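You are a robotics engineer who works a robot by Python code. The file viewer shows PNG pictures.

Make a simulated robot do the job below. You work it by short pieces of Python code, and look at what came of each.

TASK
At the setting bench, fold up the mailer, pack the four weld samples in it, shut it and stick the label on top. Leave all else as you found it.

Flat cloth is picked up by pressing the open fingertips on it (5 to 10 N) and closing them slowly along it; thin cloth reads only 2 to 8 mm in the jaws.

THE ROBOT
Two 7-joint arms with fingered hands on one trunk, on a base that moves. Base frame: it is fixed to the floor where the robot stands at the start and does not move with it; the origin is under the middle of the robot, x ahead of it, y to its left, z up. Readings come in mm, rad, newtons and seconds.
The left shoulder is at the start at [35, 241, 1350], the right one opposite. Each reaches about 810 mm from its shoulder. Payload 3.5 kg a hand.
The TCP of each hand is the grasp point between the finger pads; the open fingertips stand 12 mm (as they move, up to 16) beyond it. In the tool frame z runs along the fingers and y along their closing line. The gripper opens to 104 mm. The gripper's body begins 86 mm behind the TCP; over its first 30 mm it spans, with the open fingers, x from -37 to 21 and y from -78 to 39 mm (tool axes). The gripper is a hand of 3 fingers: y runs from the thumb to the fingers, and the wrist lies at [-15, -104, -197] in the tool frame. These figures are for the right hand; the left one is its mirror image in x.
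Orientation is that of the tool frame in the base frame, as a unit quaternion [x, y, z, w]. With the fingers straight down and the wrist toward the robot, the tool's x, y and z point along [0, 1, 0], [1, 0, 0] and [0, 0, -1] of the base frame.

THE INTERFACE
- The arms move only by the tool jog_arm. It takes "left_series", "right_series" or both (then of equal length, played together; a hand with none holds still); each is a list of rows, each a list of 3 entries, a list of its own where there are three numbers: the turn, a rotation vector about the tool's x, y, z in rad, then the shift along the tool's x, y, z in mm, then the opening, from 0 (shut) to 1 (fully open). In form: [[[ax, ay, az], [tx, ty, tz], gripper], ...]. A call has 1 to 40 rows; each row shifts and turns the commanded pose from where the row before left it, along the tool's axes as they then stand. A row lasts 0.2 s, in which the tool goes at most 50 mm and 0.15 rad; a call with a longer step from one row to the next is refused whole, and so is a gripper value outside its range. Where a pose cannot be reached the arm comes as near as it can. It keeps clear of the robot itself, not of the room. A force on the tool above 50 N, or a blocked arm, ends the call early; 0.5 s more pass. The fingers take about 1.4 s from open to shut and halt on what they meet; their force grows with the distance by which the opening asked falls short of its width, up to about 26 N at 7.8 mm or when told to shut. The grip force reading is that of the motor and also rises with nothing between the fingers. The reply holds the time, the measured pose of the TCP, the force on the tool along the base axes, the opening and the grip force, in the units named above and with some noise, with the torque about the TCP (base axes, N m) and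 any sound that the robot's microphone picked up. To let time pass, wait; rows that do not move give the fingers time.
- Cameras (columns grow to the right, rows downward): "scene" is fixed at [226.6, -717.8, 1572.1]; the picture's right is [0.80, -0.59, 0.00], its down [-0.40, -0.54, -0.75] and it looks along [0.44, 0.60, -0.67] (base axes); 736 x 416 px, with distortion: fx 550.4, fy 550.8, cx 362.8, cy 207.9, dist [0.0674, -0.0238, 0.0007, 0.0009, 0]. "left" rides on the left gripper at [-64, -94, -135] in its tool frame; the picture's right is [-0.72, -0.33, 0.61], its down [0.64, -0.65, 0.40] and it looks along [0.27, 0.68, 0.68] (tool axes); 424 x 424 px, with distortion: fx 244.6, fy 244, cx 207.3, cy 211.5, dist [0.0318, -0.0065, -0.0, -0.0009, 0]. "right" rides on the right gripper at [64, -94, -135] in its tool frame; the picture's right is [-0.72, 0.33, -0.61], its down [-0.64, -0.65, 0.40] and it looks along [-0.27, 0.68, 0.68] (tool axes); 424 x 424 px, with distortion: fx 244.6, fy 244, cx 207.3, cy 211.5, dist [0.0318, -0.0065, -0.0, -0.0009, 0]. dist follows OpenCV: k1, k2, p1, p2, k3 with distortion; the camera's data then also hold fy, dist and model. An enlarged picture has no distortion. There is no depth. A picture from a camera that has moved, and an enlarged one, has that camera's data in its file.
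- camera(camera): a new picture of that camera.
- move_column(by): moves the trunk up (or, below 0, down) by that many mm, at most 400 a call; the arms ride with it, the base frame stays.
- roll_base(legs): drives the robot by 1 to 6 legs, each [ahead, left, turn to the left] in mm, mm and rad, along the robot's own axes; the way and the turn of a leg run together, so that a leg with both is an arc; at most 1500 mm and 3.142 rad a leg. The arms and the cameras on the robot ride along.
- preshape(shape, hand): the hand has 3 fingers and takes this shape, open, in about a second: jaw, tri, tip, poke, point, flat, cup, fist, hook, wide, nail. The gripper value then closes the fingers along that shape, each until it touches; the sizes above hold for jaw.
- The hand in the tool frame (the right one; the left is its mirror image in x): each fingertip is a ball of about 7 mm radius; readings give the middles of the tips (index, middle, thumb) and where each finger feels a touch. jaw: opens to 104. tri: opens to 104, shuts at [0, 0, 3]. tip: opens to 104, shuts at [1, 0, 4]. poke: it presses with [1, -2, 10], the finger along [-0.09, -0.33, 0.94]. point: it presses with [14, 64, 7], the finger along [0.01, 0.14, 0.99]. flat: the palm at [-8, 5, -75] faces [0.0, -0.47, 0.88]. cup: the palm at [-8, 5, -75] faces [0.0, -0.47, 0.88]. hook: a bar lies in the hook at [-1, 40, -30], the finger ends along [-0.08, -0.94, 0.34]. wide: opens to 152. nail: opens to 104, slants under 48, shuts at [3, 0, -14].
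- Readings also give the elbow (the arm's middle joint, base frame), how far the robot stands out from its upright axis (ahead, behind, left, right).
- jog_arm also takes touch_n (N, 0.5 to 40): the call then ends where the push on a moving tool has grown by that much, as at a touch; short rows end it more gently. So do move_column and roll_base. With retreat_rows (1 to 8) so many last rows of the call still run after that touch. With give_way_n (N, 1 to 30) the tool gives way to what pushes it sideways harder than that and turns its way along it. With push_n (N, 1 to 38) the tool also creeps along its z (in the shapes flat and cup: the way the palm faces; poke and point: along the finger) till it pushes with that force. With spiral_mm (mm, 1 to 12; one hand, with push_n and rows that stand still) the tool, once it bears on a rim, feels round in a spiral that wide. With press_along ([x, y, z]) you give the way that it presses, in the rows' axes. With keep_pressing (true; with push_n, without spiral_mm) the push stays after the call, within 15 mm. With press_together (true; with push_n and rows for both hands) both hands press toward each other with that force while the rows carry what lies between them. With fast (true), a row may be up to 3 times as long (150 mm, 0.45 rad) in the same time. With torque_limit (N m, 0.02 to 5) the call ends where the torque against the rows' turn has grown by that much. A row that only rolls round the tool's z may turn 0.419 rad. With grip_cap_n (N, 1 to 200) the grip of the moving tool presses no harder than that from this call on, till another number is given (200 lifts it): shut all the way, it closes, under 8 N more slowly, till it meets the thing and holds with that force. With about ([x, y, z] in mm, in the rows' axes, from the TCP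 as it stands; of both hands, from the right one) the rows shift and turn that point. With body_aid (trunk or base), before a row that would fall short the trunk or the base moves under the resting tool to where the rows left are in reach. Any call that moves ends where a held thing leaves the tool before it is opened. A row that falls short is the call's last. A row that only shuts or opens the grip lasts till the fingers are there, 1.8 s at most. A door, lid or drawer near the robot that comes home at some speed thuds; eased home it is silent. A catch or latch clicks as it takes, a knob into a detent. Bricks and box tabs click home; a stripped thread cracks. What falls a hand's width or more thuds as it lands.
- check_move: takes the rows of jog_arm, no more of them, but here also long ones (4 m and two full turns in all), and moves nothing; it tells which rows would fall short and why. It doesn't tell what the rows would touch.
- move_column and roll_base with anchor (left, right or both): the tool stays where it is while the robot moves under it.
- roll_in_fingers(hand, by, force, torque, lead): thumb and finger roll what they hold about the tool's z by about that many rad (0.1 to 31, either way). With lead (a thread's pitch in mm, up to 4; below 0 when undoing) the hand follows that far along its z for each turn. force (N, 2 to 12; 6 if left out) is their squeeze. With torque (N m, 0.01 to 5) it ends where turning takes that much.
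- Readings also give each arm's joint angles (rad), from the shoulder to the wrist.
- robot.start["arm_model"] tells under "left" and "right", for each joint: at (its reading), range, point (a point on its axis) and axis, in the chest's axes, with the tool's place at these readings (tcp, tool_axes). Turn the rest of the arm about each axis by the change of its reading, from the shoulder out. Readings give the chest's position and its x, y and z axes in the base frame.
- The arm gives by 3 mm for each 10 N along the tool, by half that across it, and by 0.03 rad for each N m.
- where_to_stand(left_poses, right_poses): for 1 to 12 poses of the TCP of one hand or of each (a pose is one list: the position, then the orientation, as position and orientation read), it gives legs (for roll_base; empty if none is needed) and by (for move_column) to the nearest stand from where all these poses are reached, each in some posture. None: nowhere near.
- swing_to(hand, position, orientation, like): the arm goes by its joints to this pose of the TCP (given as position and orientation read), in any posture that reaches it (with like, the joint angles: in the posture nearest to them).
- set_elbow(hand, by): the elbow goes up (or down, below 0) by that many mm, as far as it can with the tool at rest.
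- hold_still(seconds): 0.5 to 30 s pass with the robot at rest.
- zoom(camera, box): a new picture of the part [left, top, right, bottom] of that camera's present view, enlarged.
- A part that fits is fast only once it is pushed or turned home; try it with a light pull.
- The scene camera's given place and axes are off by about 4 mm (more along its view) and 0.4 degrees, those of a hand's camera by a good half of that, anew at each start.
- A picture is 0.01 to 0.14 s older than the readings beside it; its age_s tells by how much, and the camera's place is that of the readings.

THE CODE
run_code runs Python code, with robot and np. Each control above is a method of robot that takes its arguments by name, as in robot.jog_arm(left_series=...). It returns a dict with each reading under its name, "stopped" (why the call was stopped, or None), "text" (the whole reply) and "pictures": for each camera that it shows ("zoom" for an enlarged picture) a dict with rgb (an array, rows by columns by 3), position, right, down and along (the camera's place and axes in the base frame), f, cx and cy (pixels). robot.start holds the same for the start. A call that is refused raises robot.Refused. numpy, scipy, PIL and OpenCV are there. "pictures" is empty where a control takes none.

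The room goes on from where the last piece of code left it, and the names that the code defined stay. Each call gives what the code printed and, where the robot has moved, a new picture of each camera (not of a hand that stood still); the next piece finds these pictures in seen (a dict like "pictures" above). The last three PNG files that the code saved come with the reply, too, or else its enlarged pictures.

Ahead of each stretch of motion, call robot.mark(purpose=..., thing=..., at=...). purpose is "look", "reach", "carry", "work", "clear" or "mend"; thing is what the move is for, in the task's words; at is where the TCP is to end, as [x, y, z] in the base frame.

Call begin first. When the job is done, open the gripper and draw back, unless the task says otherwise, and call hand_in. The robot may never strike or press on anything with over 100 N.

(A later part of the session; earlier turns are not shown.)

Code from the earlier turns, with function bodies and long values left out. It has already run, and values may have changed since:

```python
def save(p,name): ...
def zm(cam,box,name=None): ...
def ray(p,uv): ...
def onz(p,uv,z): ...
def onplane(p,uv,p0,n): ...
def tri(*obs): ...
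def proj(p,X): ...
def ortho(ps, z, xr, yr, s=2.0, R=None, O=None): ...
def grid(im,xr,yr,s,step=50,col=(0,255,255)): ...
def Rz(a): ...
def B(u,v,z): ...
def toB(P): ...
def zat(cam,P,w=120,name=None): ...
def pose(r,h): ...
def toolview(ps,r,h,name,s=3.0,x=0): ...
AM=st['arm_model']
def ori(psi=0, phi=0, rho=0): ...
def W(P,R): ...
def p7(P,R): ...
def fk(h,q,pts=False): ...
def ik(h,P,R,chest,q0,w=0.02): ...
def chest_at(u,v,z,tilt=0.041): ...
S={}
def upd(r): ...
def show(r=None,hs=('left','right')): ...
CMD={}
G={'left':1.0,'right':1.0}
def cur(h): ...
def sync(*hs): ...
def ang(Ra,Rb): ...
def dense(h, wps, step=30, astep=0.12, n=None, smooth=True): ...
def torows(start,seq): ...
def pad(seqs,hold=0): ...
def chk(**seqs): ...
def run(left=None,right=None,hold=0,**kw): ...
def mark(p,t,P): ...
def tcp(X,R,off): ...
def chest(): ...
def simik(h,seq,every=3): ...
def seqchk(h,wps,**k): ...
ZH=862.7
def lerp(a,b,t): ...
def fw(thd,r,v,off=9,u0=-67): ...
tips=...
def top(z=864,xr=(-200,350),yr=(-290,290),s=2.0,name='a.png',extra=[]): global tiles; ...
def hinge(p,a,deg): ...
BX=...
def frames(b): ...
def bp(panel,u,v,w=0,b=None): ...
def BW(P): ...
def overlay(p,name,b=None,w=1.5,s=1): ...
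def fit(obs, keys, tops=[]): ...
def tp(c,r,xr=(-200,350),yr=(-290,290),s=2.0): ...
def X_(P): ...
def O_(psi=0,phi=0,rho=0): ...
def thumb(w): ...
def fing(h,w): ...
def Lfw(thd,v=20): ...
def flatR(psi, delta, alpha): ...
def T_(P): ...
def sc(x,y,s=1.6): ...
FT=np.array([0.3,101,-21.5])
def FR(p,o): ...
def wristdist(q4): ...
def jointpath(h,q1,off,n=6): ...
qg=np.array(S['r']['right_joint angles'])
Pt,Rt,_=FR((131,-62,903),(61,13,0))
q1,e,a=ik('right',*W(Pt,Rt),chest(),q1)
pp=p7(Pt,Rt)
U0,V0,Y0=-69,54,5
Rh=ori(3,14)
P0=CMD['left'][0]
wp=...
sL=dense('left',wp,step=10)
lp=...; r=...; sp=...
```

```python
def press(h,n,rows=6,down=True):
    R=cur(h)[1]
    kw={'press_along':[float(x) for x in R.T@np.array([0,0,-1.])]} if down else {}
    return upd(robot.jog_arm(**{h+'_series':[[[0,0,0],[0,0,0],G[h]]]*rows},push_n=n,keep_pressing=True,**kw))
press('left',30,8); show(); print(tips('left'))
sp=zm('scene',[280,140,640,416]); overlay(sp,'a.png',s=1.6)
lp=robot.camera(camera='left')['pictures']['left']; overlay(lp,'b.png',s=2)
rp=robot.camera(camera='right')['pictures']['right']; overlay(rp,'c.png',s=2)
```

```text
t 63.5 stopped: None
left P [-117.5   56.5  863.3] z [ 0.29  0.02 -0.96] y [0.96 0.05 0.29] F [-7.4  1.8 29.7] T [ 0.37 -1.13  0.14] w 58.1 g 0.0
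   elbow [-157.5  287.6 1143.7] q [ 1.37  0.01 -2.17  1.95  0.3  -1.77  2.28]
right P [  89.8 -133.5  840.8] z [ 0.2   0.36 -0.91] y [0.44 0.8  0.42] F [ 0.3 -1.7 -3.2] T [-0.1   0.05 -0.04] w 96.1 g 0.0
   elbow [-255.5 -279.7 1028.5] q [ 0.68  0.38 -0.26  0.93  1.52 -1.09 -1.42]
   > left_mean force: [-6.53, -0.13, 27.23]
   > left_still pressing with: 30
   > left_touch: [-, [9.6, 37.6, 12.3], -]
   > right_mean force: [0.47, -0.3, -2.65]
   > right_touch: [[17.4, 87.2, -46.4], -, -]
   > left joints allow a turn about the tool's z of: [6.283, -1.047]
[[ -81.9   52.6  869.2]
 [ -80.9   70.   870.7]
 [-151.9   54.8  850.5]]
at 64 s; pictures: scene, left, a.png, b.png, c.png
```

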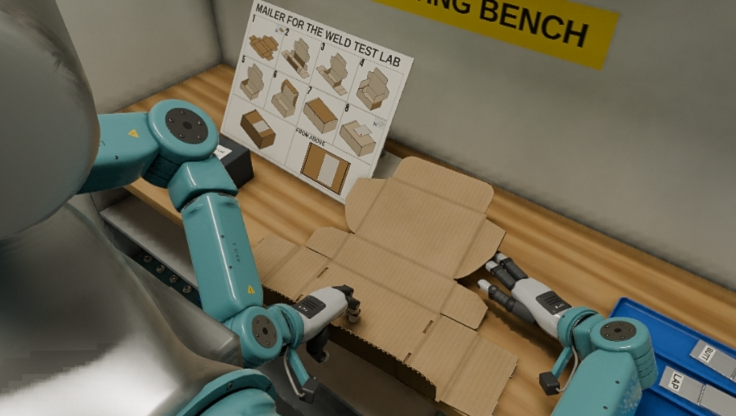

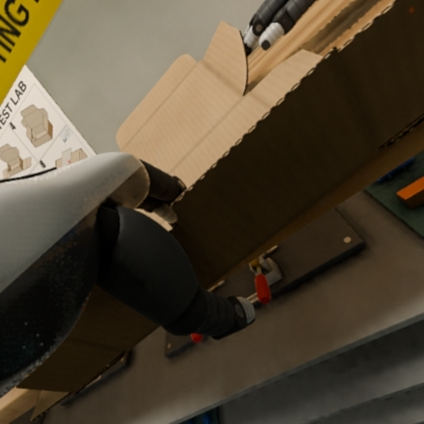

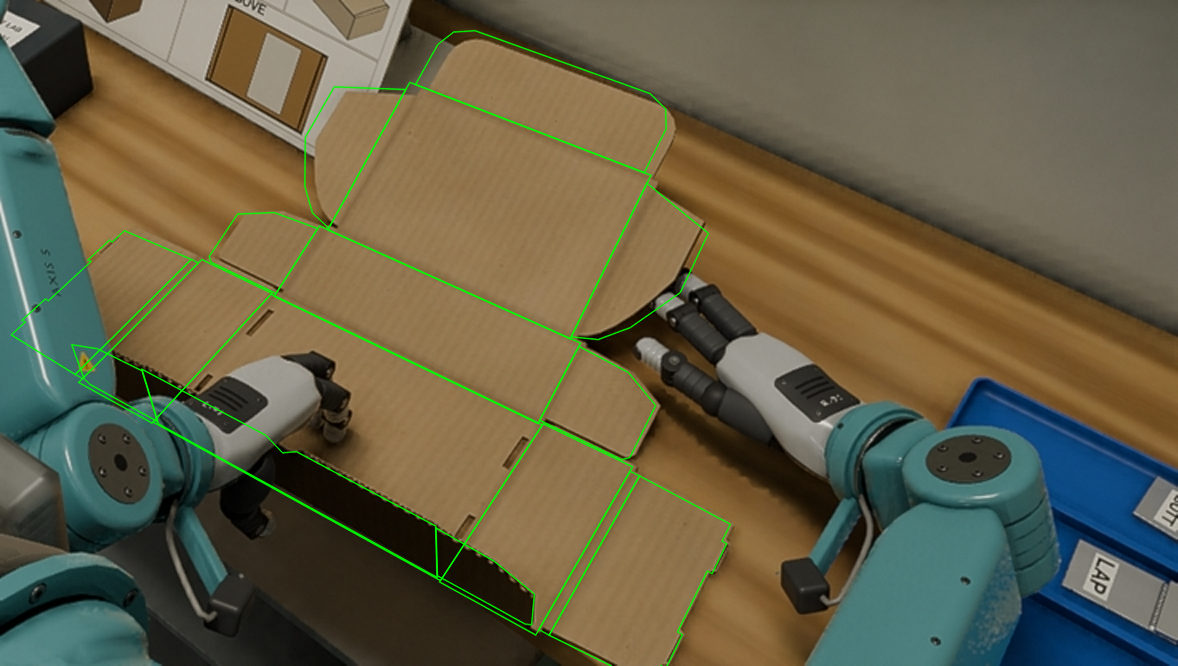

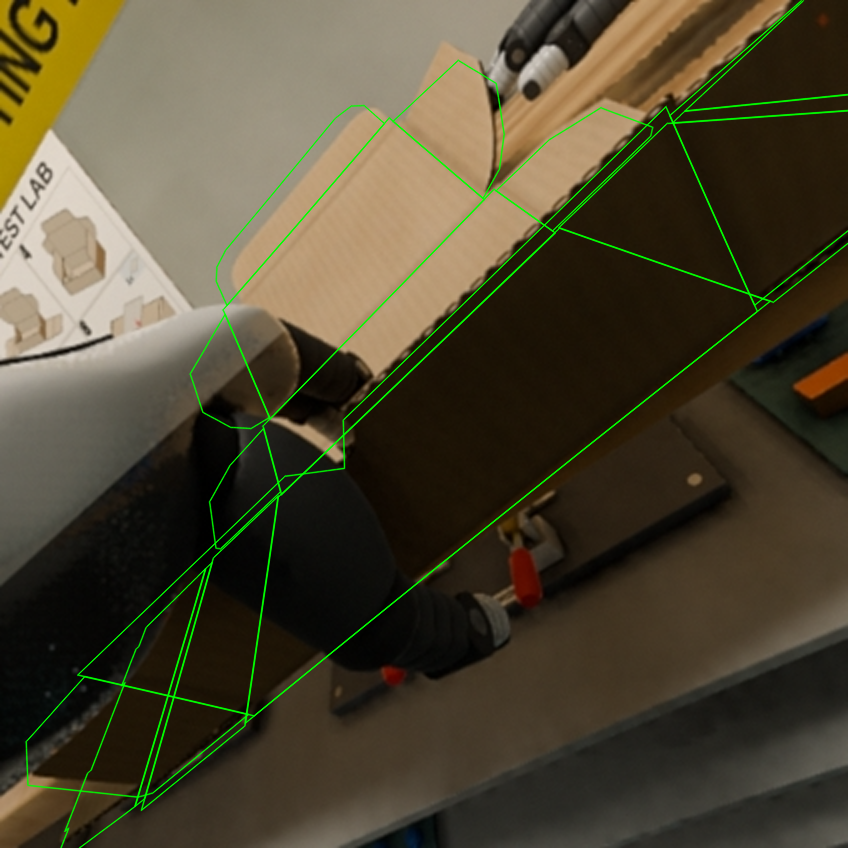

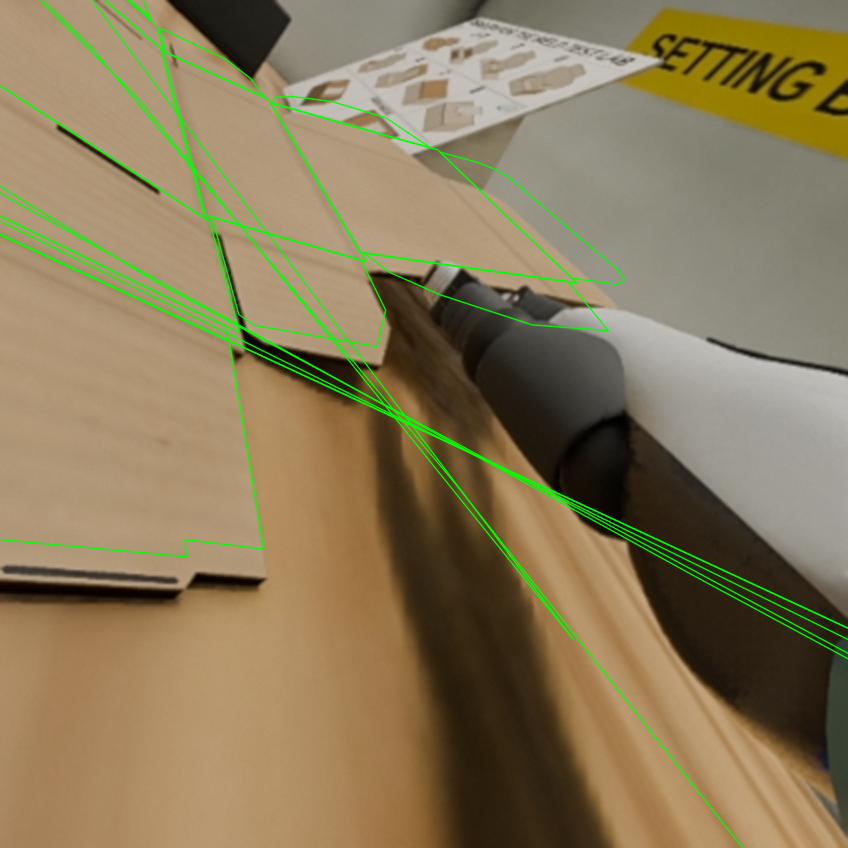

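```python
obs=[(sp,sc(705,221),'wingR',(234,-151,1.5)),(sp,sc(679,279),'wingR',(188,-151,1.5)),(sp,sc(731,527),'inR',(61,-238.5,1.5)),
(sp,sc(344,92),'wingL',(234,151,1.5)),(sp,sc(516,453),'floor',(35,-101.5,1.5)),(sp,sc(260,322),'floor',(35,101.5,1.5)),(sp,sc(654,182),'lid',(259.5,-97.5,1.5)),(sp,sc(634,468),'sideR',(68,-171,1.5)),(sp,sc(578,334),'lid',(131,-97.5,1.5)),(sp,sc(659,406),'earBR',(112,-167,1.5)),
(lp,sc(444,41,2),'wingR',(234,-151,1.5)),(lp,sc(481,61,2),'wingR',(188,-151,1.5)),(lp,sc(388,117,2),'lid',(259.5,-97.5,1.5)),(rp,sc(264,577,2),'inR',(61,-238.5,1.5)),(rp,sc(380,361,2),'earBR',(112,-167,1.5))]
fit(obs,['u','v','z','yaw','back','lid','wingR'])
for t in tips('right'): print(np.linalg.solve(frames(BX)['lid'],np.r_[t,1]))
def bw(thd,r,v,off):
    t=np.radians(thd); return np.array([67+r*np.cos(t)+off*np.sin(t),v,ZH+r*np.sin(t)-off*np.cos(t)])
def Rbw(thd,r,v,psi,delta,off=None):
    t=np.radians(thd)
    if off is None: off=9+10.5*abs(np.sin(t))
    return FR(X_(bw(thd,r,v,off)),(psi+BX['yaw'],delta,0))
plan=[(21,122,-108,63,15),(23,114,-92,70,17),(35,104,-88,74,18),(50,93,-86,78,19),(65,81,-85,82,20),(80,69,-84,85,21),(95,58,-83,86,23),(110,50,-82,86,27),(125,46,-81,86,33),(138,45,-80,86,38),(147,45,-80,86,40)]
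wp=[Rbw(*p) for p in plan]
TH=np.array([41.2,56,-47.2])
for p,w in zip(plan,wp):
    b=dict(BX); b.update(back=p[0]); F=np.linalg.inv(frames(b)['back'])
    f=lambda o:(F@np.r_[w[0]+w[1]@np.array(o),1])[:3]-[67,0,0]
    print(p[0],'thumb',f(TH),'thumbmid',f([33,18,-65]),'index',f([11.2,96.4,-23.8]),'mid',f([-10.6,105.8,-19.3]),'knuckle',f([11,28,-68]))
ss=seqchk('right',wp,step=14); simik('right',ss,2)
```

```text
{'u': -63.7, 'v': 53.2, 'z': 858.1, 'yaw': 4.4, 'back': 23.2, 'lid': 3.6, 'wingR': 25.5} rms 1.4 max 4.03
[ 181.7 -126.5   -0.9    1. ]
[ 202.6 -129.8  -13.9    1. ]
[ 138.8 -149.6   22.2    1. ]
21 thumb [  70.  -135.3   18.6] thumbmid [  59.6 -176.4   24.3] index [ 112.5 -107.6   -3.9] mid [ 134.9 -108.2  -13. ] knuckle [  83.7 -179.2   22.2]
23 thumb [  67.4 -126.1   20.2] thumbmid [  62.4 -168.3   25.6] index [104.9 -93.1  -3.7] mid [126.7 -90.8 -13.9] knuckle [  86.6 -168.    22.3]
35 thumb [  67.9 -125.8   26.5] thumbmid [  67.1 -168.3   31.7] index [ 97.2 -89.9  -4. ] mid [116.2 -85.9 -18.5] knuckle [  89.9 -166.3   23.3]
50 thumb [  71.4 -127.3   30.9] thumbmid [  74.4 -169.8   34.2] index [ 89.5 -88.7  -4.7] mid [103.7 -83.1 -23.4] knuckle [  94.  -166.1   20.3]
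65 thumb [  74.6 -129.6   31. ] thumbmid [  80.3 -171.9   31.1] index [ 81.  -88.5  -5.8] mid [ 89.5 -81.3 -27.3] knuckle [  95.4 -166.5   12.8]
80 thumb [  76.9 -130.8   27.9] thumbmid [  83.5 -172.9   24.5] index [ 72.4 -88.1  -7.3] mid [ 74.8 -79.7 -29.8] knuckle [  93.2 -166.2    3.1]
95 thumb [  79.6 -130.1   23.1] thumbmid [  86.4 -171.9   17.2] index [ 64.6 -87.3  -8.8] mid [ 60.7 -78.6 -31. ] knuckle [  89.9 -164.6   -5.8]
110 thumb [  85.1 -128.1   15.4] thumbmid [  92.8 -169.3    6.9] index [ 59.4 -86.2 -10.4] mid [ 49.3 -77.6 -30.6] knuckle [  89.7 -161.6  -16. ]
125 thumb [  92.8 -125.1    3.4] thumbmid [ 101.5 -165.    -9.3] index [ 57.7 -85.  -12.1] mid [ 41.9 -76.8 -28.4] knuckle [  91.7 -156.8  -30. ]
138 thumb [  97.9 -122.    -9.1] thumbmid [ 105.7 -160.5  -26.1] index [ 57.9 -83.8 -13.7] mid [ 38.3 -76.  -25.3] knuckle [  90.9 -152.1  -43.4]
147 thumb [  99.1 -121.1  -17.5] thumbmid [ 104.9 -159.   -36.6] index [ 58.2 -83.7 -14.5] mid [ 36.8 -76.1 -22.7] knuckle [  87.3 -150.4  -51.2]
13 every row is in reach
0 [  96.5 -122.8  835.7] [ 0.79  0.34 -0.29  0.75  1.52 -1.15 -1.52] elb [-231.8 -265.1 1045.6] wr [  38.  -287.9  974.8] 0.0 0.0
2 [  95.3 -108.2  842.4] [ 0.97  0.27 -0.35  0.48  1.5  -1.29 -1.68] elb [-194.4 -243.8 1082.3] wr [  68.1 -274.1  989.9] 0.0 0.0
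4 [  77.9 -108.7  864.2] [ 0.91  0.33 -0.38  0.71  1.49 -1.37 -1.57] elb [-207.9 -259.8 1070.6] wr [  66.2 -273.1 1015.4] 0.0 0.0
6 [  55.6 -111.7  876.6] [ 0.87  0.37 -0.4   0.85  1.5  -1.46 -1.53] elb [-217.7 -272.2 1064.5] wr [  60.3 -272.7 1031.8] 0.0 0.0
8 [  29.9 -114.5  875.8] [ 0.8   0.42 -0.42  1.01  1.49 -1.5  -1.48] elb [-233.8 -285.1 1053.3] wr [  45.1 -268.4 1037.4] 0.0 0.0
10 [   5.  -120.1  877.5] [ 0.73  0.48 -0.45  1.26  1.41 -1.49 -1.31] elb [-253.8 -303.1 1044.5] wr [  21.  -251.4 1057.9] 0.0 0.0
12 [ -19.4 -125.4  881.6] [ 0.69  0.54 -0.52  1.48  1.28 -1.53 -1.12] elb [-264.6 -316.4 1043.6] wr [  -3.6 -222.7 1082.3] 0.0 0.0
at 64 s; pictures: scene
```

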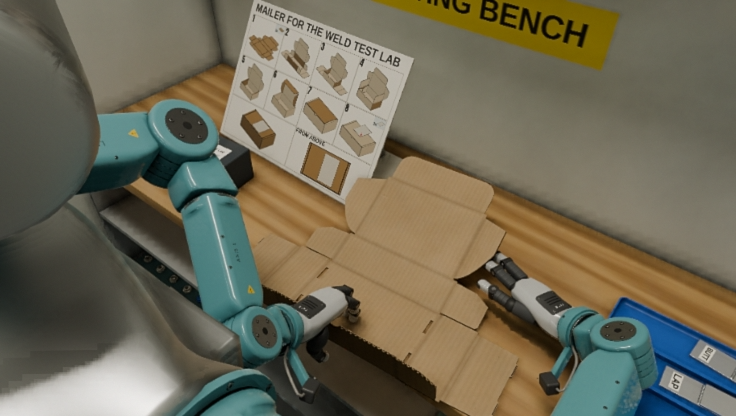

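```python
BX['z']=861.4; ZH=861.8; ZF=862.9
fit(obs,['u','v','yaw','back','lid','wingR'])
IX=np.array([11.2,96.4,-23.8])
def Rbw(thd,r,v,psi,delta,alpha=0,off=9.5):
    R=flatR(psi+BX['yaw'],delta,alpha); return (tcp(X_(bw(thd,r,v,off)),R,IX),R,None)
plan=[(23,112,-114,61,15),(25,108,-99,67,17),(36,101,-97,73,18),(50,93,-97,79,19),(63,84,-97,84,20),(78,73,-97,89,21),(92,62,-97,95,23,8),(104,55,-96,99,27,24),(116,52,-92,100,32,38),(128,52,-86,98,36,40),(138,52,-82,96,39,40),(146,52,-82,95,41,40)]
wp=[Rbw(*p) for p in plan]
for p,w in zip(plan,wp):
    b=dict(BX); b.update(back=p[0]); F=np.linalg.inv(frames(b)['back'])
    f=lambda o:(F@np.r_[w[0]+w[1]@np.array(o),1])[:3]-[67,0,0]
    print(p[0],'thumb',f(TH),'thumbmid',f([33,18,-65]),'mid',f([-10.6,105.8,-19.3]),'knuckle',f([11,28,-68]))
ss=seqchk('right',wp,step=14); simik('right',ss,2)
sR=dense('right',wp[:5],step=9,astep=0.06)
r=chk(right=sR)
if 'fall short' not in r['text']:
    mark('work','mailer back wall',wp[4][0])
    r=run(right=sR,hold=2); show(); print(tips('right'),r['right_fingertips'])
    BX.update(back=60,lid=6,wingR=20)
    sp=zm('scene',[280,120,640,416]); overlay(sp,'a.png',s=1.6)
    overlay(seen['right'] if False else robot.camera(camera='right')['pictures']['right'],'b.png',s=2)
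```

```text
{'u': -65.6, 'v': 52.4, 'yaw': 4.5, 'back': 19.8, 'lid': 7.1, 'wingR': 26.0} rms 1.45 max 3.89
23 thumb [  69.6 -140.    15.2] thumbmid [  58.1 -180.6   21.8] mid [ 134.2 -115.5  -19. ] knuckle [  82.  -184.3   18.8]
25 thumb [  69.9 -129.7   16.8] thumbmid [  63.2 -171.4   23.3] mid [129.7 -98.  -20.1] knuckle [  87.2 -172.4   19.1]
36 thumb [  72.  -132.2   22.2] thumbmid [  70.6 -174.6   27.8] mid [120.  -93.5 -24. ] knuckle [  93.3 -173.    19. ]
50 thumb [  75.6 -136.3   25.8] thumbmid [  79.1 -178.8   28.6] mid [107.4 -91.  -27.9] knuckle [  98.7 -174.6   14.7]
63 thumb [  77.4 -139.3   26. ] thumbmid [  83.7 -181.5   24.9] mid [ 93.5 -89.  -30.2] knuckle [  99.3 -175.3    7.3]
78 thumb [  77.3 -141.9   22.9] thumbmid [  84.7 -183.6   16.8] mid [ 76.4 -87.1 -31.2] knuckle [  94.9 -175.3   -3.6]
92 thumb [  79.4 -142.9   16.6] thumbmid [  85.4 -183.9    6. ] mid [ 56.9 -86.1 -30.4] knuckle [  87.2 -174.3  -16.3]
104 thumb [  87.  -138.5    7. ] thumbmid [  92.3 -179.3   -4.7] mid [ 40.3 -86.9 -26.1] knuckle [  83.2 -170.8  -25.7]
116 thumb [  94.1 -128.3   -5.8] thumbmid [ 100.8 -168.9  -17.7] mid [ 30.8 -86.4 -19.1] knuckle [  83.1 -163.5  -33.5]
128 thumb [  97.  -118.4  -15.5] thumbmid [ 104.5 -158.3  -28.7] mid [ 28.8 -82.5 -14. ] knuckle [  83.3 -154.9  -40.1]
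138 thumb [  97.3 -111.5  -23.4] thumbmid [ 104.9 -150.9  -38.2] mid [ 28.2 -80.  -10.1] knuckle [  81.9 -148.7  -45.9]
146 thumb [  95.9 -109.6  -30. ] thumbmid [ 102.8 -148.5  -46.5] mid [ 28.3 -80.9  -6.8] knuckle [  78.9 -147.1  -50.9]
15 every row is in reach
0 [  94.2 -122.1  837.5] [ 0.79  0.34 -0.3   0.76  1.51 -1.17 -1.51] elb [-231.2 -266.  1046.7] wr [  39.8 -286.2  979.4] 0.0 0.0
2 [  88.9 -115.1  858. ] [ 0.93  0.31 -0.37  0.62  1.5  -1.33 -1.6 ] elb [-202.9 -256.7 1075.9] wr [  67.6 -280.1 1007.6] 0.0 0.0
4 [  70.3 -119.1  877.9] [ 0.96  0.34 -0.4   0.67  1.5  -1.47 -1.62] elb [-199.7 -263.  1083.3] wr [  74.9 -281.3 1031.9] 0.0 0.0
6 [  43.4 -122.4  879.1] [ 0.97  0.35 -0.45  0.69  1.49 -1.6  -1.64] elb [-199.  -264.7 1085.3] wr [  76.8 -275.8 1038.5] 0.0 0.0
8 [  18.6 -127.5  876. ] [ 1.02  0.32 -0.51  0.6   1.45 -1.69 -1.52] elb [-188.9 -255.5 1096. ] wr [  84.7 -266.7 1038.1] 0.0 0.0
10 [  -4.9 -130.2  880.4] [ 1.01  0.33 -0.55  0.66  1.42 -1.75 -1.28] elb [-191.1 -256.7 1093.1] wr [  84.2 -256.4 1042.2] 0.0 0.0
12 [ -30.1 -128.7  889.3] [ 0.92  0.39 -0.55  0.91  1.41 -1.78 -0.95] elb [-209.8 -273.2 1074.9] wr [  67.8 -243.7 1054.3] 0.0 0.0
14 [ -56.5 -122.8  888.4] [ 0.79  0.46 -0.54  1.24  1.36 -1.74 -0.68] elb [-239.6 -294.9 1053. ] wr [  30.8 -224.1 1067.7] 0.0 0.0
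check 9 rows: every row is in reach
right fingertips at the last pose, as now bent (base frame): [[686.0, -331.0, 935.0], [706.0, -315.0, 932.0], [670.0, -382.0, 942.0]]
t 66.2 stopped: None
left P [-114.9   57.2  864.8] z [ 0.29  0.02 -0.96] y [0.95 0.06 0.29] F [-3.2  1.6 30.1] T [ 0.38 -1.12  0.19] w 57.8 g 0.1
   elbow [-159.7  286.1 1146.1] q [ 1.37  0.01 -2.17  1.95  0.3  -1.77  2.28]
right P [  64.5 -118.5  882.4] z [ 0.02  0.31 -0.95] y [0.03 0.95 0.31] F [ 2.6 -0.1  0.3] T [ 0.    0.16 -0.24] w 0.0 g 0.2
   elbow [-203.9 -264.4 1080.3] q [ 0.95  0.35 -0.4   0.72  1.5  -1.5  -1.61]
   > left_mean force: [-4.63, 1.22, 29.87]
   > left_still pressing with: 30
   > left_touch: [-, [10.3, 36.2, 11.3], -]
   > right_mean force: [2.91, 0.21, 0.29]
   > right_touch: [[19.0, 86.9, -38.1], -, -]
   > right joints allow a turn about the tool's z of: [3.84, -0.175]
[[ 55.2 -33.  936.4]
 [ 78.3 -24.1 934.4]
 [ 25.9 -78.1 944.1]] [[12.3, 97.6, -25.0], [-10.5, 106.3, -20.0], [39.8, 56.2, -46.8]]
at 66 s; pictures: scene, right, a.png, b.png
```

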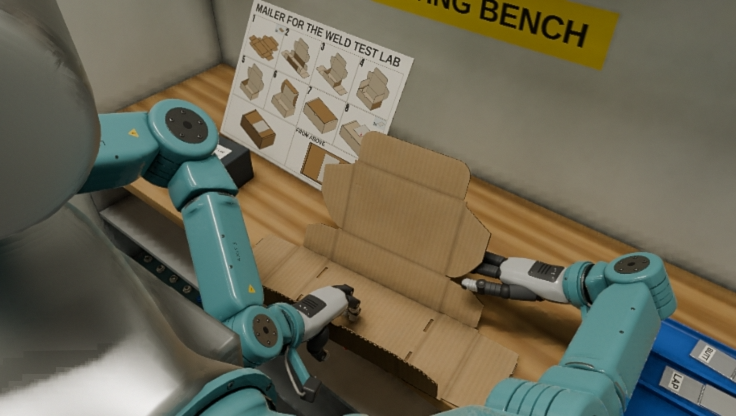

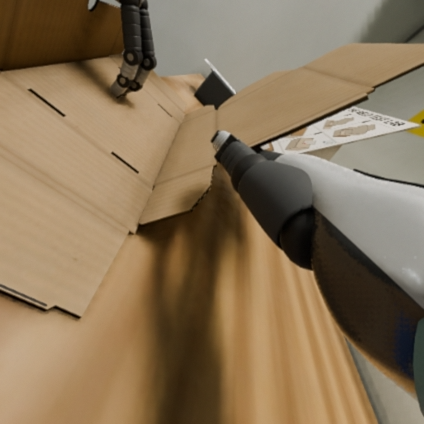

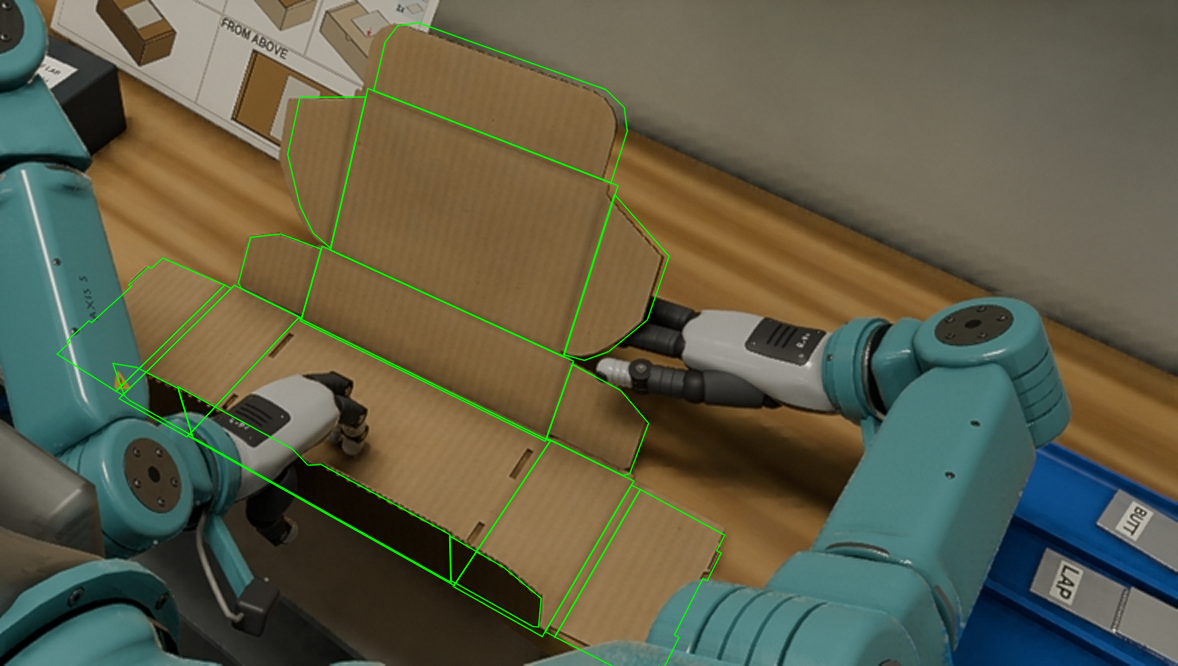

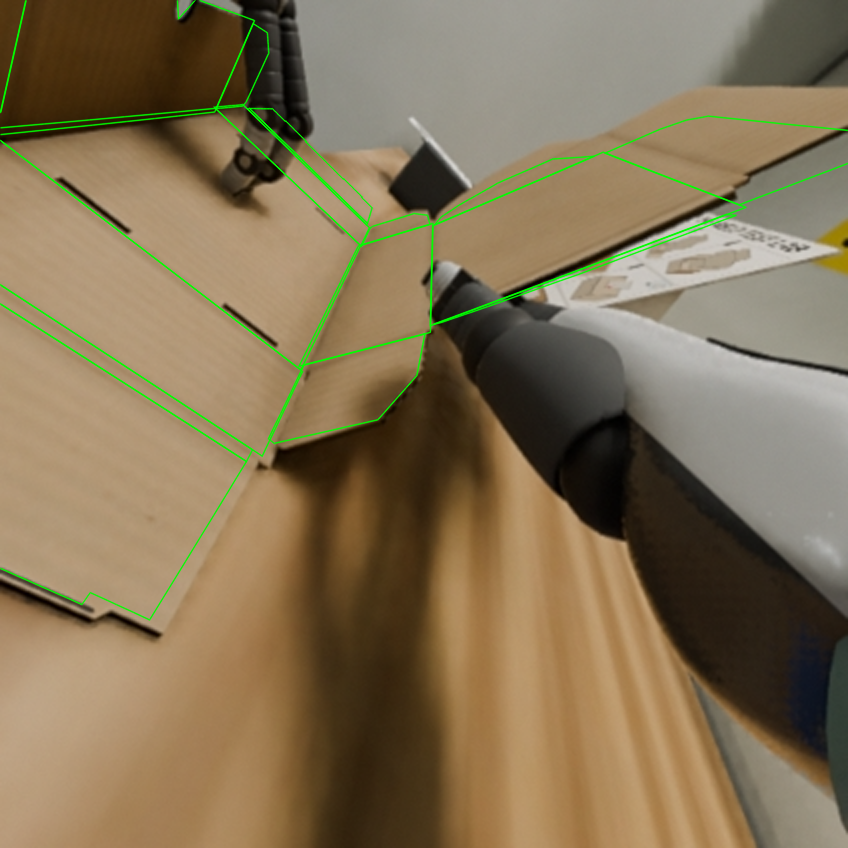

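```python
sR=dense('right',wp[5:10],step=9,astep=0.08)
r=chk(right=sR)
if 'fall short' not in r['text']:
    mark('work','mailer back wall',wp[9][0])
    r=run(right=sR,hold=2); show(); print(tips('right'),r['right_fingertips'])
    BX.update(back=126,lid=0,wingR=0)
    sp=zm('scene',[240,120,600,416]); overlay(sp,'a.png',s=1.6)
    overlay(robot.camera(camera='right')['pictures']['right'],'b.png',s=2)
```

```text
check 13 rows: every row is in reach
right fingertips at the last pose, as now bent (base frame): [[616.0, -344.0, 910.0], [633.0, -335.0, 893.0], [607.0, -383.0, 946.0]]
t 69.7 stopped: None
left P [-114.4   57.3  864.9] z [ 0.29  0.02 -0.96] y [0.95 0.06 0.29] F [-3.2  1.8 30.8] T [ 0.37 -1.12  0.13] w 57.6 g 0.1
   elbow [-159.7  286.1 1146.1] q [ 1.37  0.01 -2.17  1.95  0.3  -1.77  2.27]
right P [ -37.  -123.3  892.5] z [-0.52  0.05 -0.85] y [ 0.21  0.98 -0.07] F [ 3.4 -1.3  1.9] T [ 0.24 -0.02 -0.5 ] w 0.0 g 0.1
   elbow [-222.7 -278.4 1060.6] q [ 0.87  0.41 -0.52  1.04  1.39 -1.77 -0.84]
   > left_mean force: [-3.45, 1.46, 29.68]
   > left_still pressing with: 30
   > left_touch: [-, [9.8, 35.7, 11.7], -]
   > right_mean force: [4.27, -1.04, 0.86]
   > right_touch: [[13.4, 99.4, -27.4], -, [24.1, 29.0, -71.8]]
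   > right joints allow a turn about the tool's z of: [3.142, -0.349]
[[ -9.6 -25.6 918.3]
 [  3.7 -22.6 896.3]
 [-34.6 -61.4 950.4]] [[11.6, 99.1, -31.5], [-10.1, 106.4, -19.4], [41.1, 56.7, -47.7]]
at 70 s; pictures: scene, right, a.png, b.png
```

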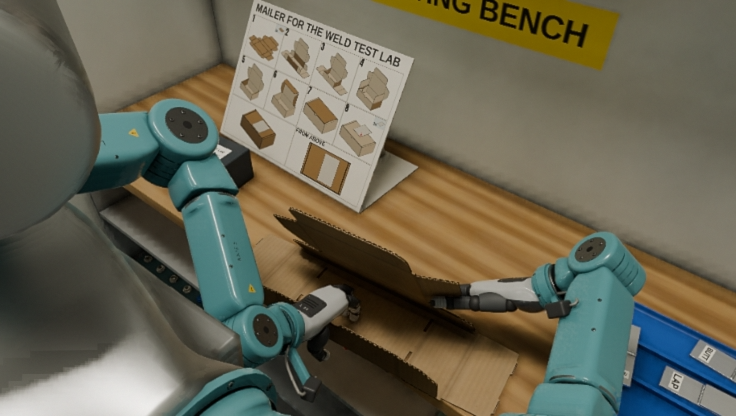

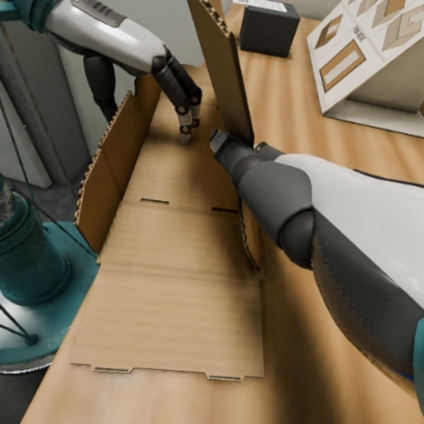

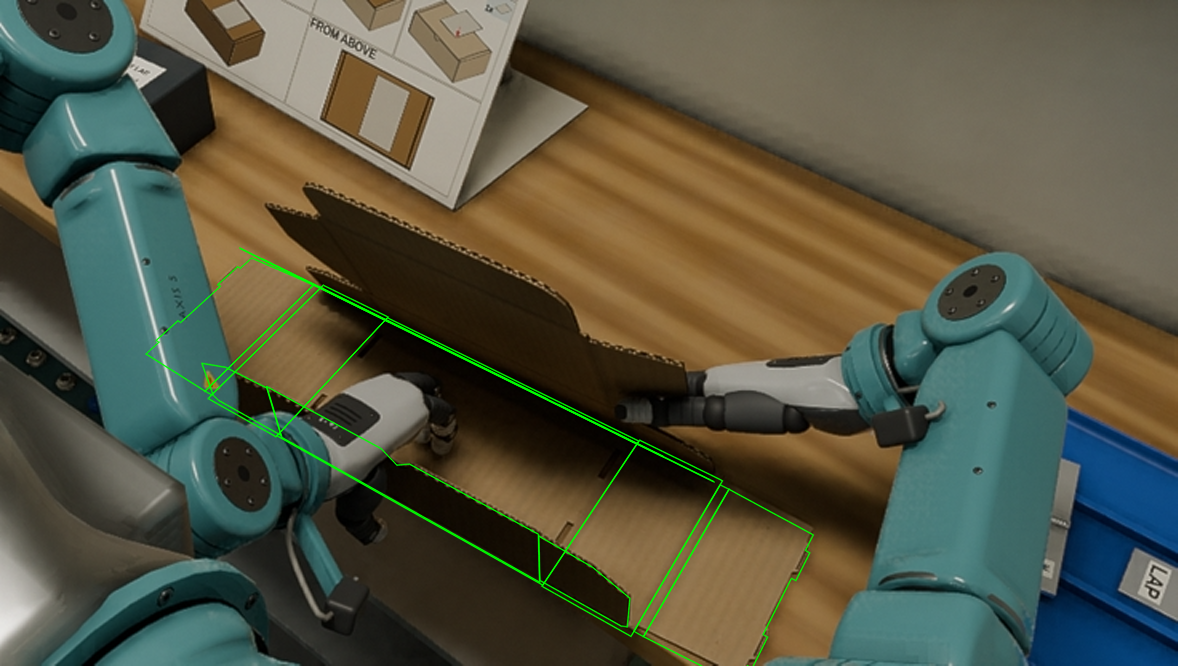

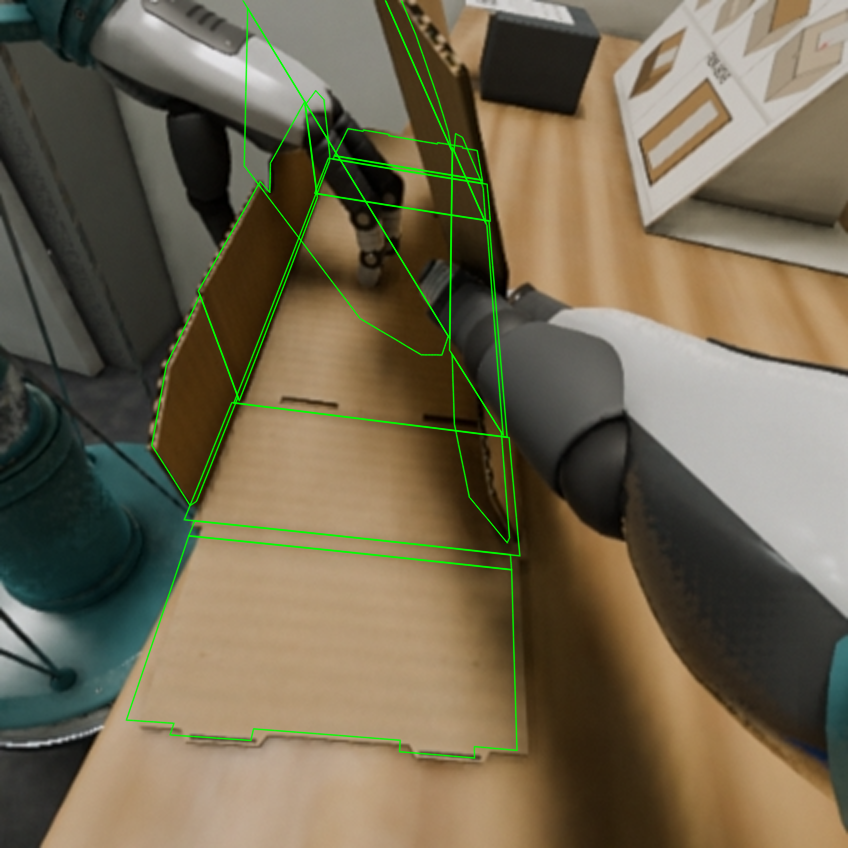

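```python
rp=robot.camera(camera='right')['pictures']['right']
obs=[(sp,sc(266,205),'wingL',(234,151,0)),(sp,sc(307,268),'earBL',(112,167,0)),(sp,sc(585,336),'lid',(259.5,-97.5,0)),(sp,sc(685,360),'wingR',(234,-151,0)),(rp,sc(466,70,2),'wingR',(234,-151,0))]
BX.update(back=113,lid=-8,wingR=-10)
fit(obs[:4],['back','lid','wingR']); overlay(sp,'a.png',s=1.6); overlay(rp,'b.png',s=2)
for t in tips('right'): print(np.linalg.solve(frames(BX)['back'],np.r_[t,1])[:3]-[67,0,0],np.linalg.solve(frames(BX)['wingR'],np.r_[t,1])[:3]-[67,0,0])
z=zat('scene',B(0,-60,930),110,'c.png')
```

```text
{'back': 116.6, 'lid': -3.4, 'wingR': -22.9} rms 0.88 max 2.1
[ 58.6 -82.2 -10.1] [ 59.2 -87.4 -15.4]
[ 32.9 -80.2 -12.2] [ 33.7 -87.1 -19.6]
[  99.7 -115.9    0.3] [  99.6 -113.5    9.5]
at 70 s; pictures: a.png, b.png, c.png
```

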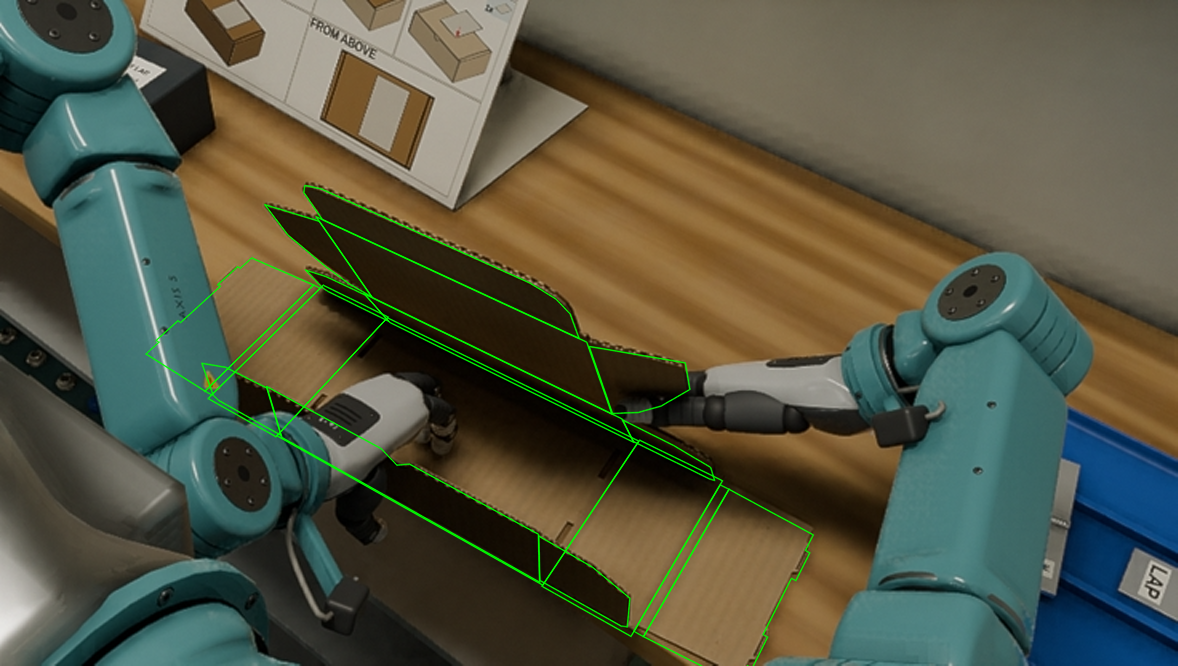

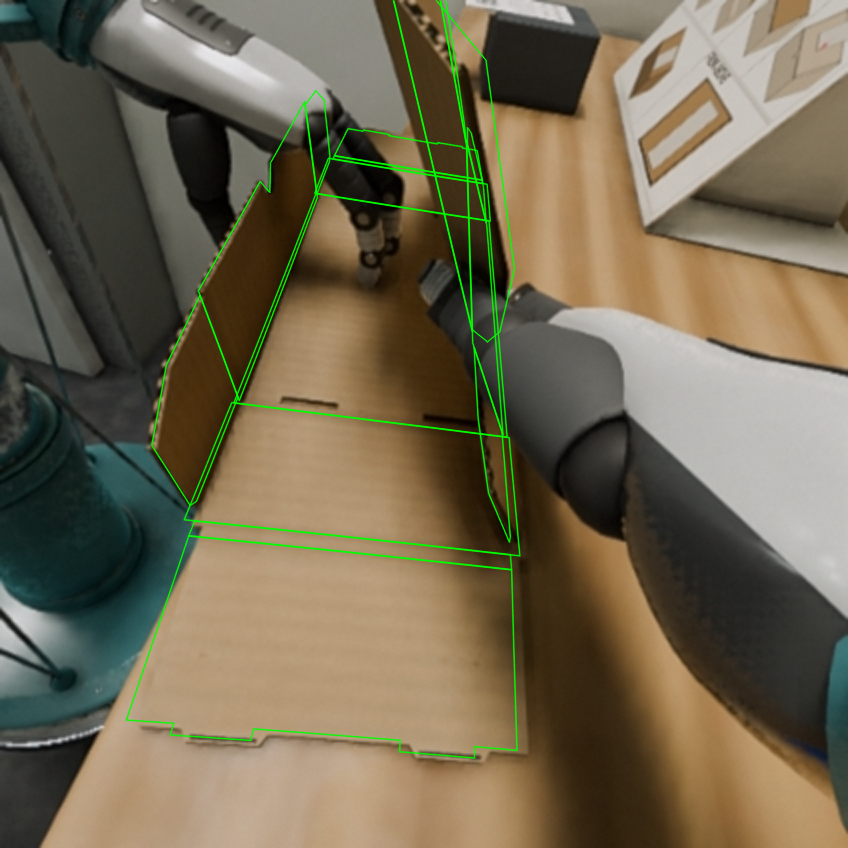

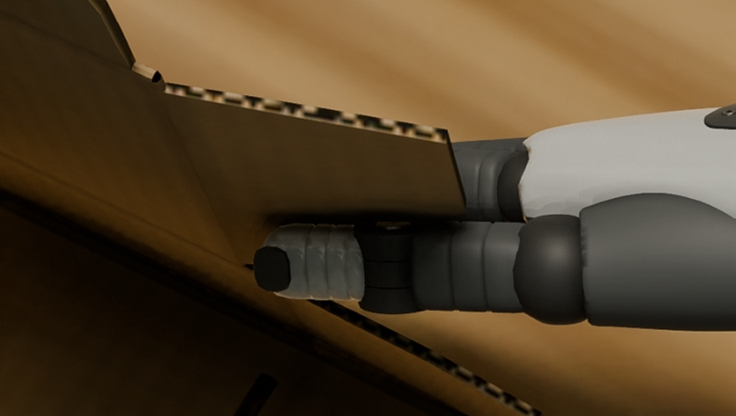

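```python
plan2=[(128,52,-96,98,28,34),(129,52,-105,98,22,30),(140,53,-105,98,25,32),(149,53,-102,96,32,35)]
wp2=[Rbw(*p) for p in plan2]
for p,w in zip(plan2,wp2):
    b=dict(BX); b.update(back=p[0]-11); F=np.linalg.inv(frames(b)['back'])
    f=lambda o:(F@np.r_[w[0]+w[1]@np.array(o),1])[:3]-[67,0,0]
    print(p[0],'thumb',f(TH),'thumbmid',f([33,18,-65]),'mid',f([-10.6,105.8,-19.3]),'knuckle',f([11,28,-68]))
sR=dense('right',wp2,step=8,astep=0.07)
r=chk(right=sR); simik('right',sR,3)
if 'fall short' not in r['text']:
    mark('work','mailer back wall',wp2[-1][0])
    r=run(right=sR,hold=2); show(); print(tips('right'),r['right_fingertips'])
    BX.update(back=138,lid=-10,wingR=0)
    sp=zm('scene',[200,140,560,416]); overlay(sp,'a.png',s=1.6)
    rp=robot.camera(camera='right')['pictures']['right']; overlay(rp,'b.png',s=2)
```

```text
128 thumb [  92.2 -135.     6.8] thumbmid [  96.3 -176.3   -3.4] mid [ 32.4 -89.3  -9.9] knuckle [  79.5 -170.3  -20. ]
129 thumb [  87.3 -148.     9. ] thumbmid [  87.  -189.7   -0.1] mid [ 33.6 -96.2 -10.7] knuckle [  71.5 -182.3  -17.4]
140 thumb [  91.5 -146.1    0.5] thumbmid [  91.4 -187.7   -9.4] mid [ 32.2 -97.2  -5.9] knuckle [  72.2 -180.9  -22.7]
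149 thumb [  95.7 -137.6   -8.6] thumbmid [  99.1 -178.5  -20.7] mid [ 30.5 -97.1  -1.4] knuckle [  77.  -174.   -29.9]
check 8 rows: every row is in reach
right fingertips at the last pose, as now bent (base frame): [[607.0, -364.0, 902.0], [623.0, -354.0, 882.0], [595.0, -408.0, 932.0]]
0 [ -35.  -128.6  884.3] [ 0.88  0.4  -0.51  0.96  1.41 -1.77 -0.95] elb [-218.1 -277.4 1066.1] wr [  59.7 -248.  1048. ] 0.0 0.0
3 [ -26.8 -136.7  864.3] [ 0.93  0.36 -0.48  0.67  1.47 -1.77 -1.29] elb [-206.7 -266.7 1074.8] wr [  65.3 -279.5 1009.7] 0.0 0.0
6 [ -44.7 -141.2  865.9] [ 0.81  0.43 -0.47  0.95  1.45 -1.75 -1.08] elb [-232.3 -287.3 1055.6] wr [  45.4 -272.4 1023.1] 0.0 0.0
7 [ -50.3 -141.4  870.1] [ 0.78  0.45 -0.47  1.06  1.43 -1.75 -0.97] elb [-240.1 -294.1 1051.5] wr [  37.8 -265.3 1034.1] 0.0 0.0
t 72.8 stopped: None
left P [-114.5   57.2  864.7] z [ 0.29  0.02 -0.96] y [0.95 0.06 0.29] F [-3.1  2.8 31.6] T [ 0.39 -1.1   0.11] w 57.2 g 0.0
   elbow [-159.7  286.1 1146.1] q [ 1.37  0.01 -2.17  1.95  0.3  -1.77  2.27]
right P [ -46.4 -142.1  873.5] z [-0.47  0.13 -0.87] y [0.2  0.98 0.04] F [ 8.2 -5.3  3.7] T [ 0.74  0.18 -0.65] w 0.0 g 0.1
   elbow [-240.8 -294.4 1053.7] q [ 0.78  0.46 -0.45  1.06  1.44 -1.74 -0.97]
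   > left_mean force: [-4.29, 2.04, 29.74]
   > left_still pressing with: 30
   > left_touch: [-, [10.6, 34.8, 10.7], -]
   > right_mean force: [9.26, -2.95, 2.42]
   > right_touch: [[12.4, 94.8, -20.7], [-8.5, 105.0, -14.0], [41.4, 63.4, -48.5]]
   > right joints allow a turn about the tool's z of: [3.491, -0.524]
[[-25.6 -50.1 904.4]
 [ -5.9 -42.9 888.9]
 [-45.2 -85.6 934.8]] [[12.0, 95.4, -24.7], [-11.3, 105.9, -19.5], [38.0, 57.8, -46.6]]
at 73 s; pictures: scene, right, a.png, b.png
```

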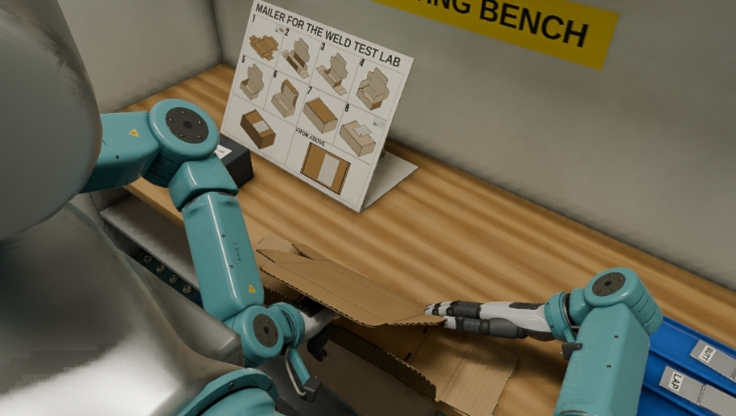

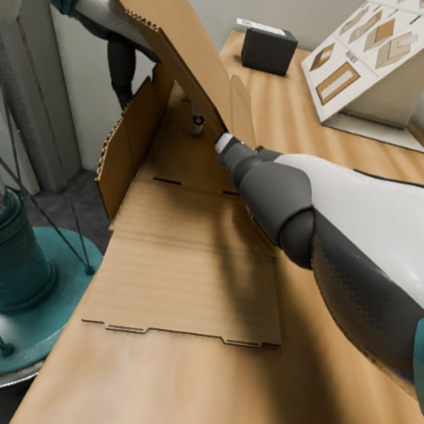

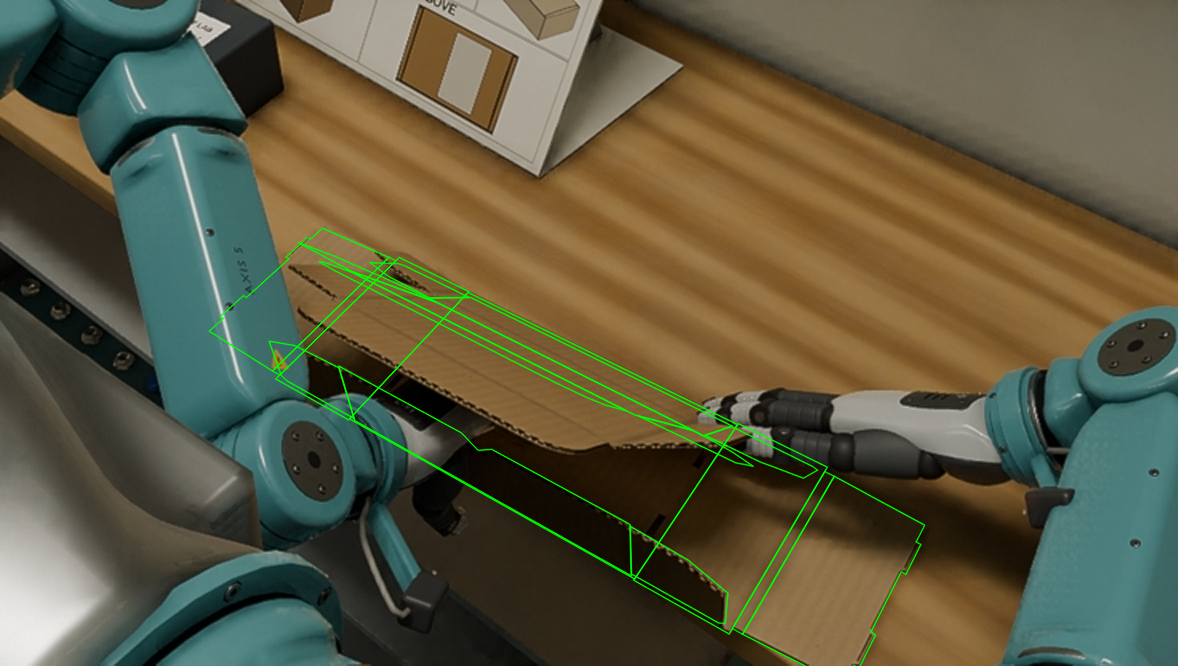

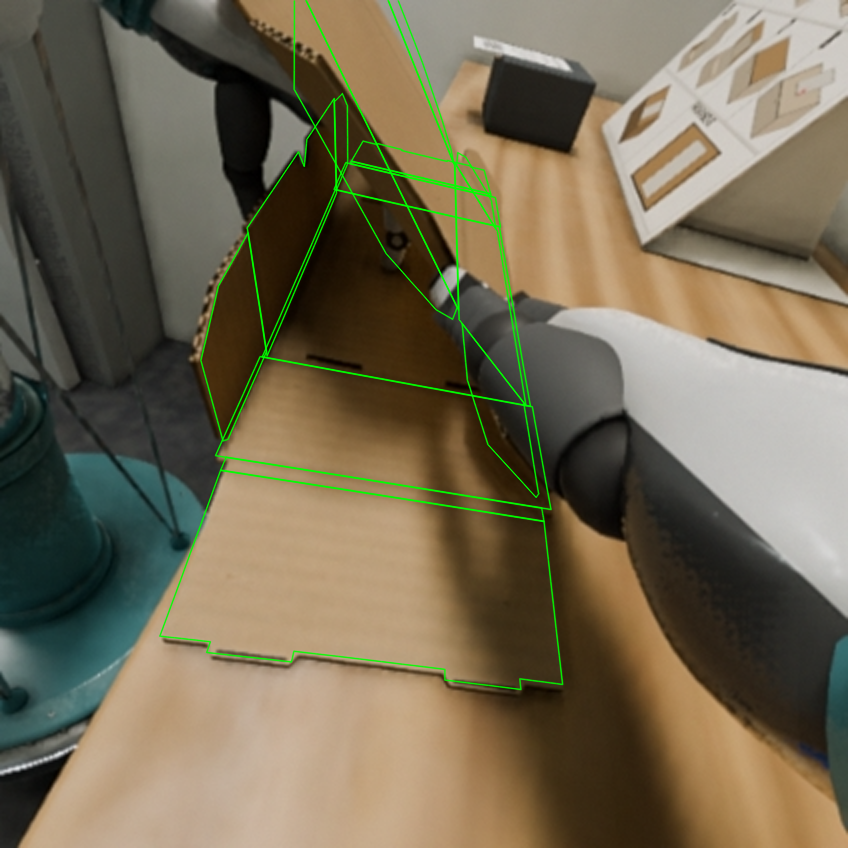

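```python
obs=[(sp,sc(289,266),'wingL',(234,151,0)),(sp,sc(610,446),'lid',(259.5,-97.5,0)),(sp,sc(745,437),'wingR',(234,-151,0)),(rp,sc(317,56,2),'wingR',(188,-151,0)),(rp,sc(252,23,2),'wingR',(234,-151,0)),(sp,sc(923,526),'inR',(61,-238.5,1.5)),(sp,sc(725,590),'earFR',(-112,-167,0)),(sp,sc(320,230),'inL',(61,238.5,1.5))]
BX.update(back=135,lid=0)
fit(obs,['back','lid','wingR','u','v','yaw']); overlay(sp,'a.png',s=1.6); overlay(rp,'b.png',s=2)
for t in tips('right'): print(np.linalg.solve(frames(BX)['back'],np.r_[t,1])[:3]-[67,0,0],np.linalg.solve(frames(BX)['wingR'],np.r_[t,1])[:3]-[67,0,0])
z=zat('scene',B(-20,-60,910),110,'c.png')
```

```text
{'back': 127.4, 'lid': 12.9, 'wingR': -27.2, 'u': -75.9, 'v': 49.4, 'yaw': 3.6} rms 8.82 max 26.57
[  48.1 -102.4   -7.9] [  46.7 -103.9   -1.6]
[ 23.6 -96.4 -14.4] [ 21.4 -99.   -5.2]
[  85.5 -136.6   -9. ] [  82.9 -138.6    5.7]
at 73 s; pictures: a.png, b.png, c.png
```

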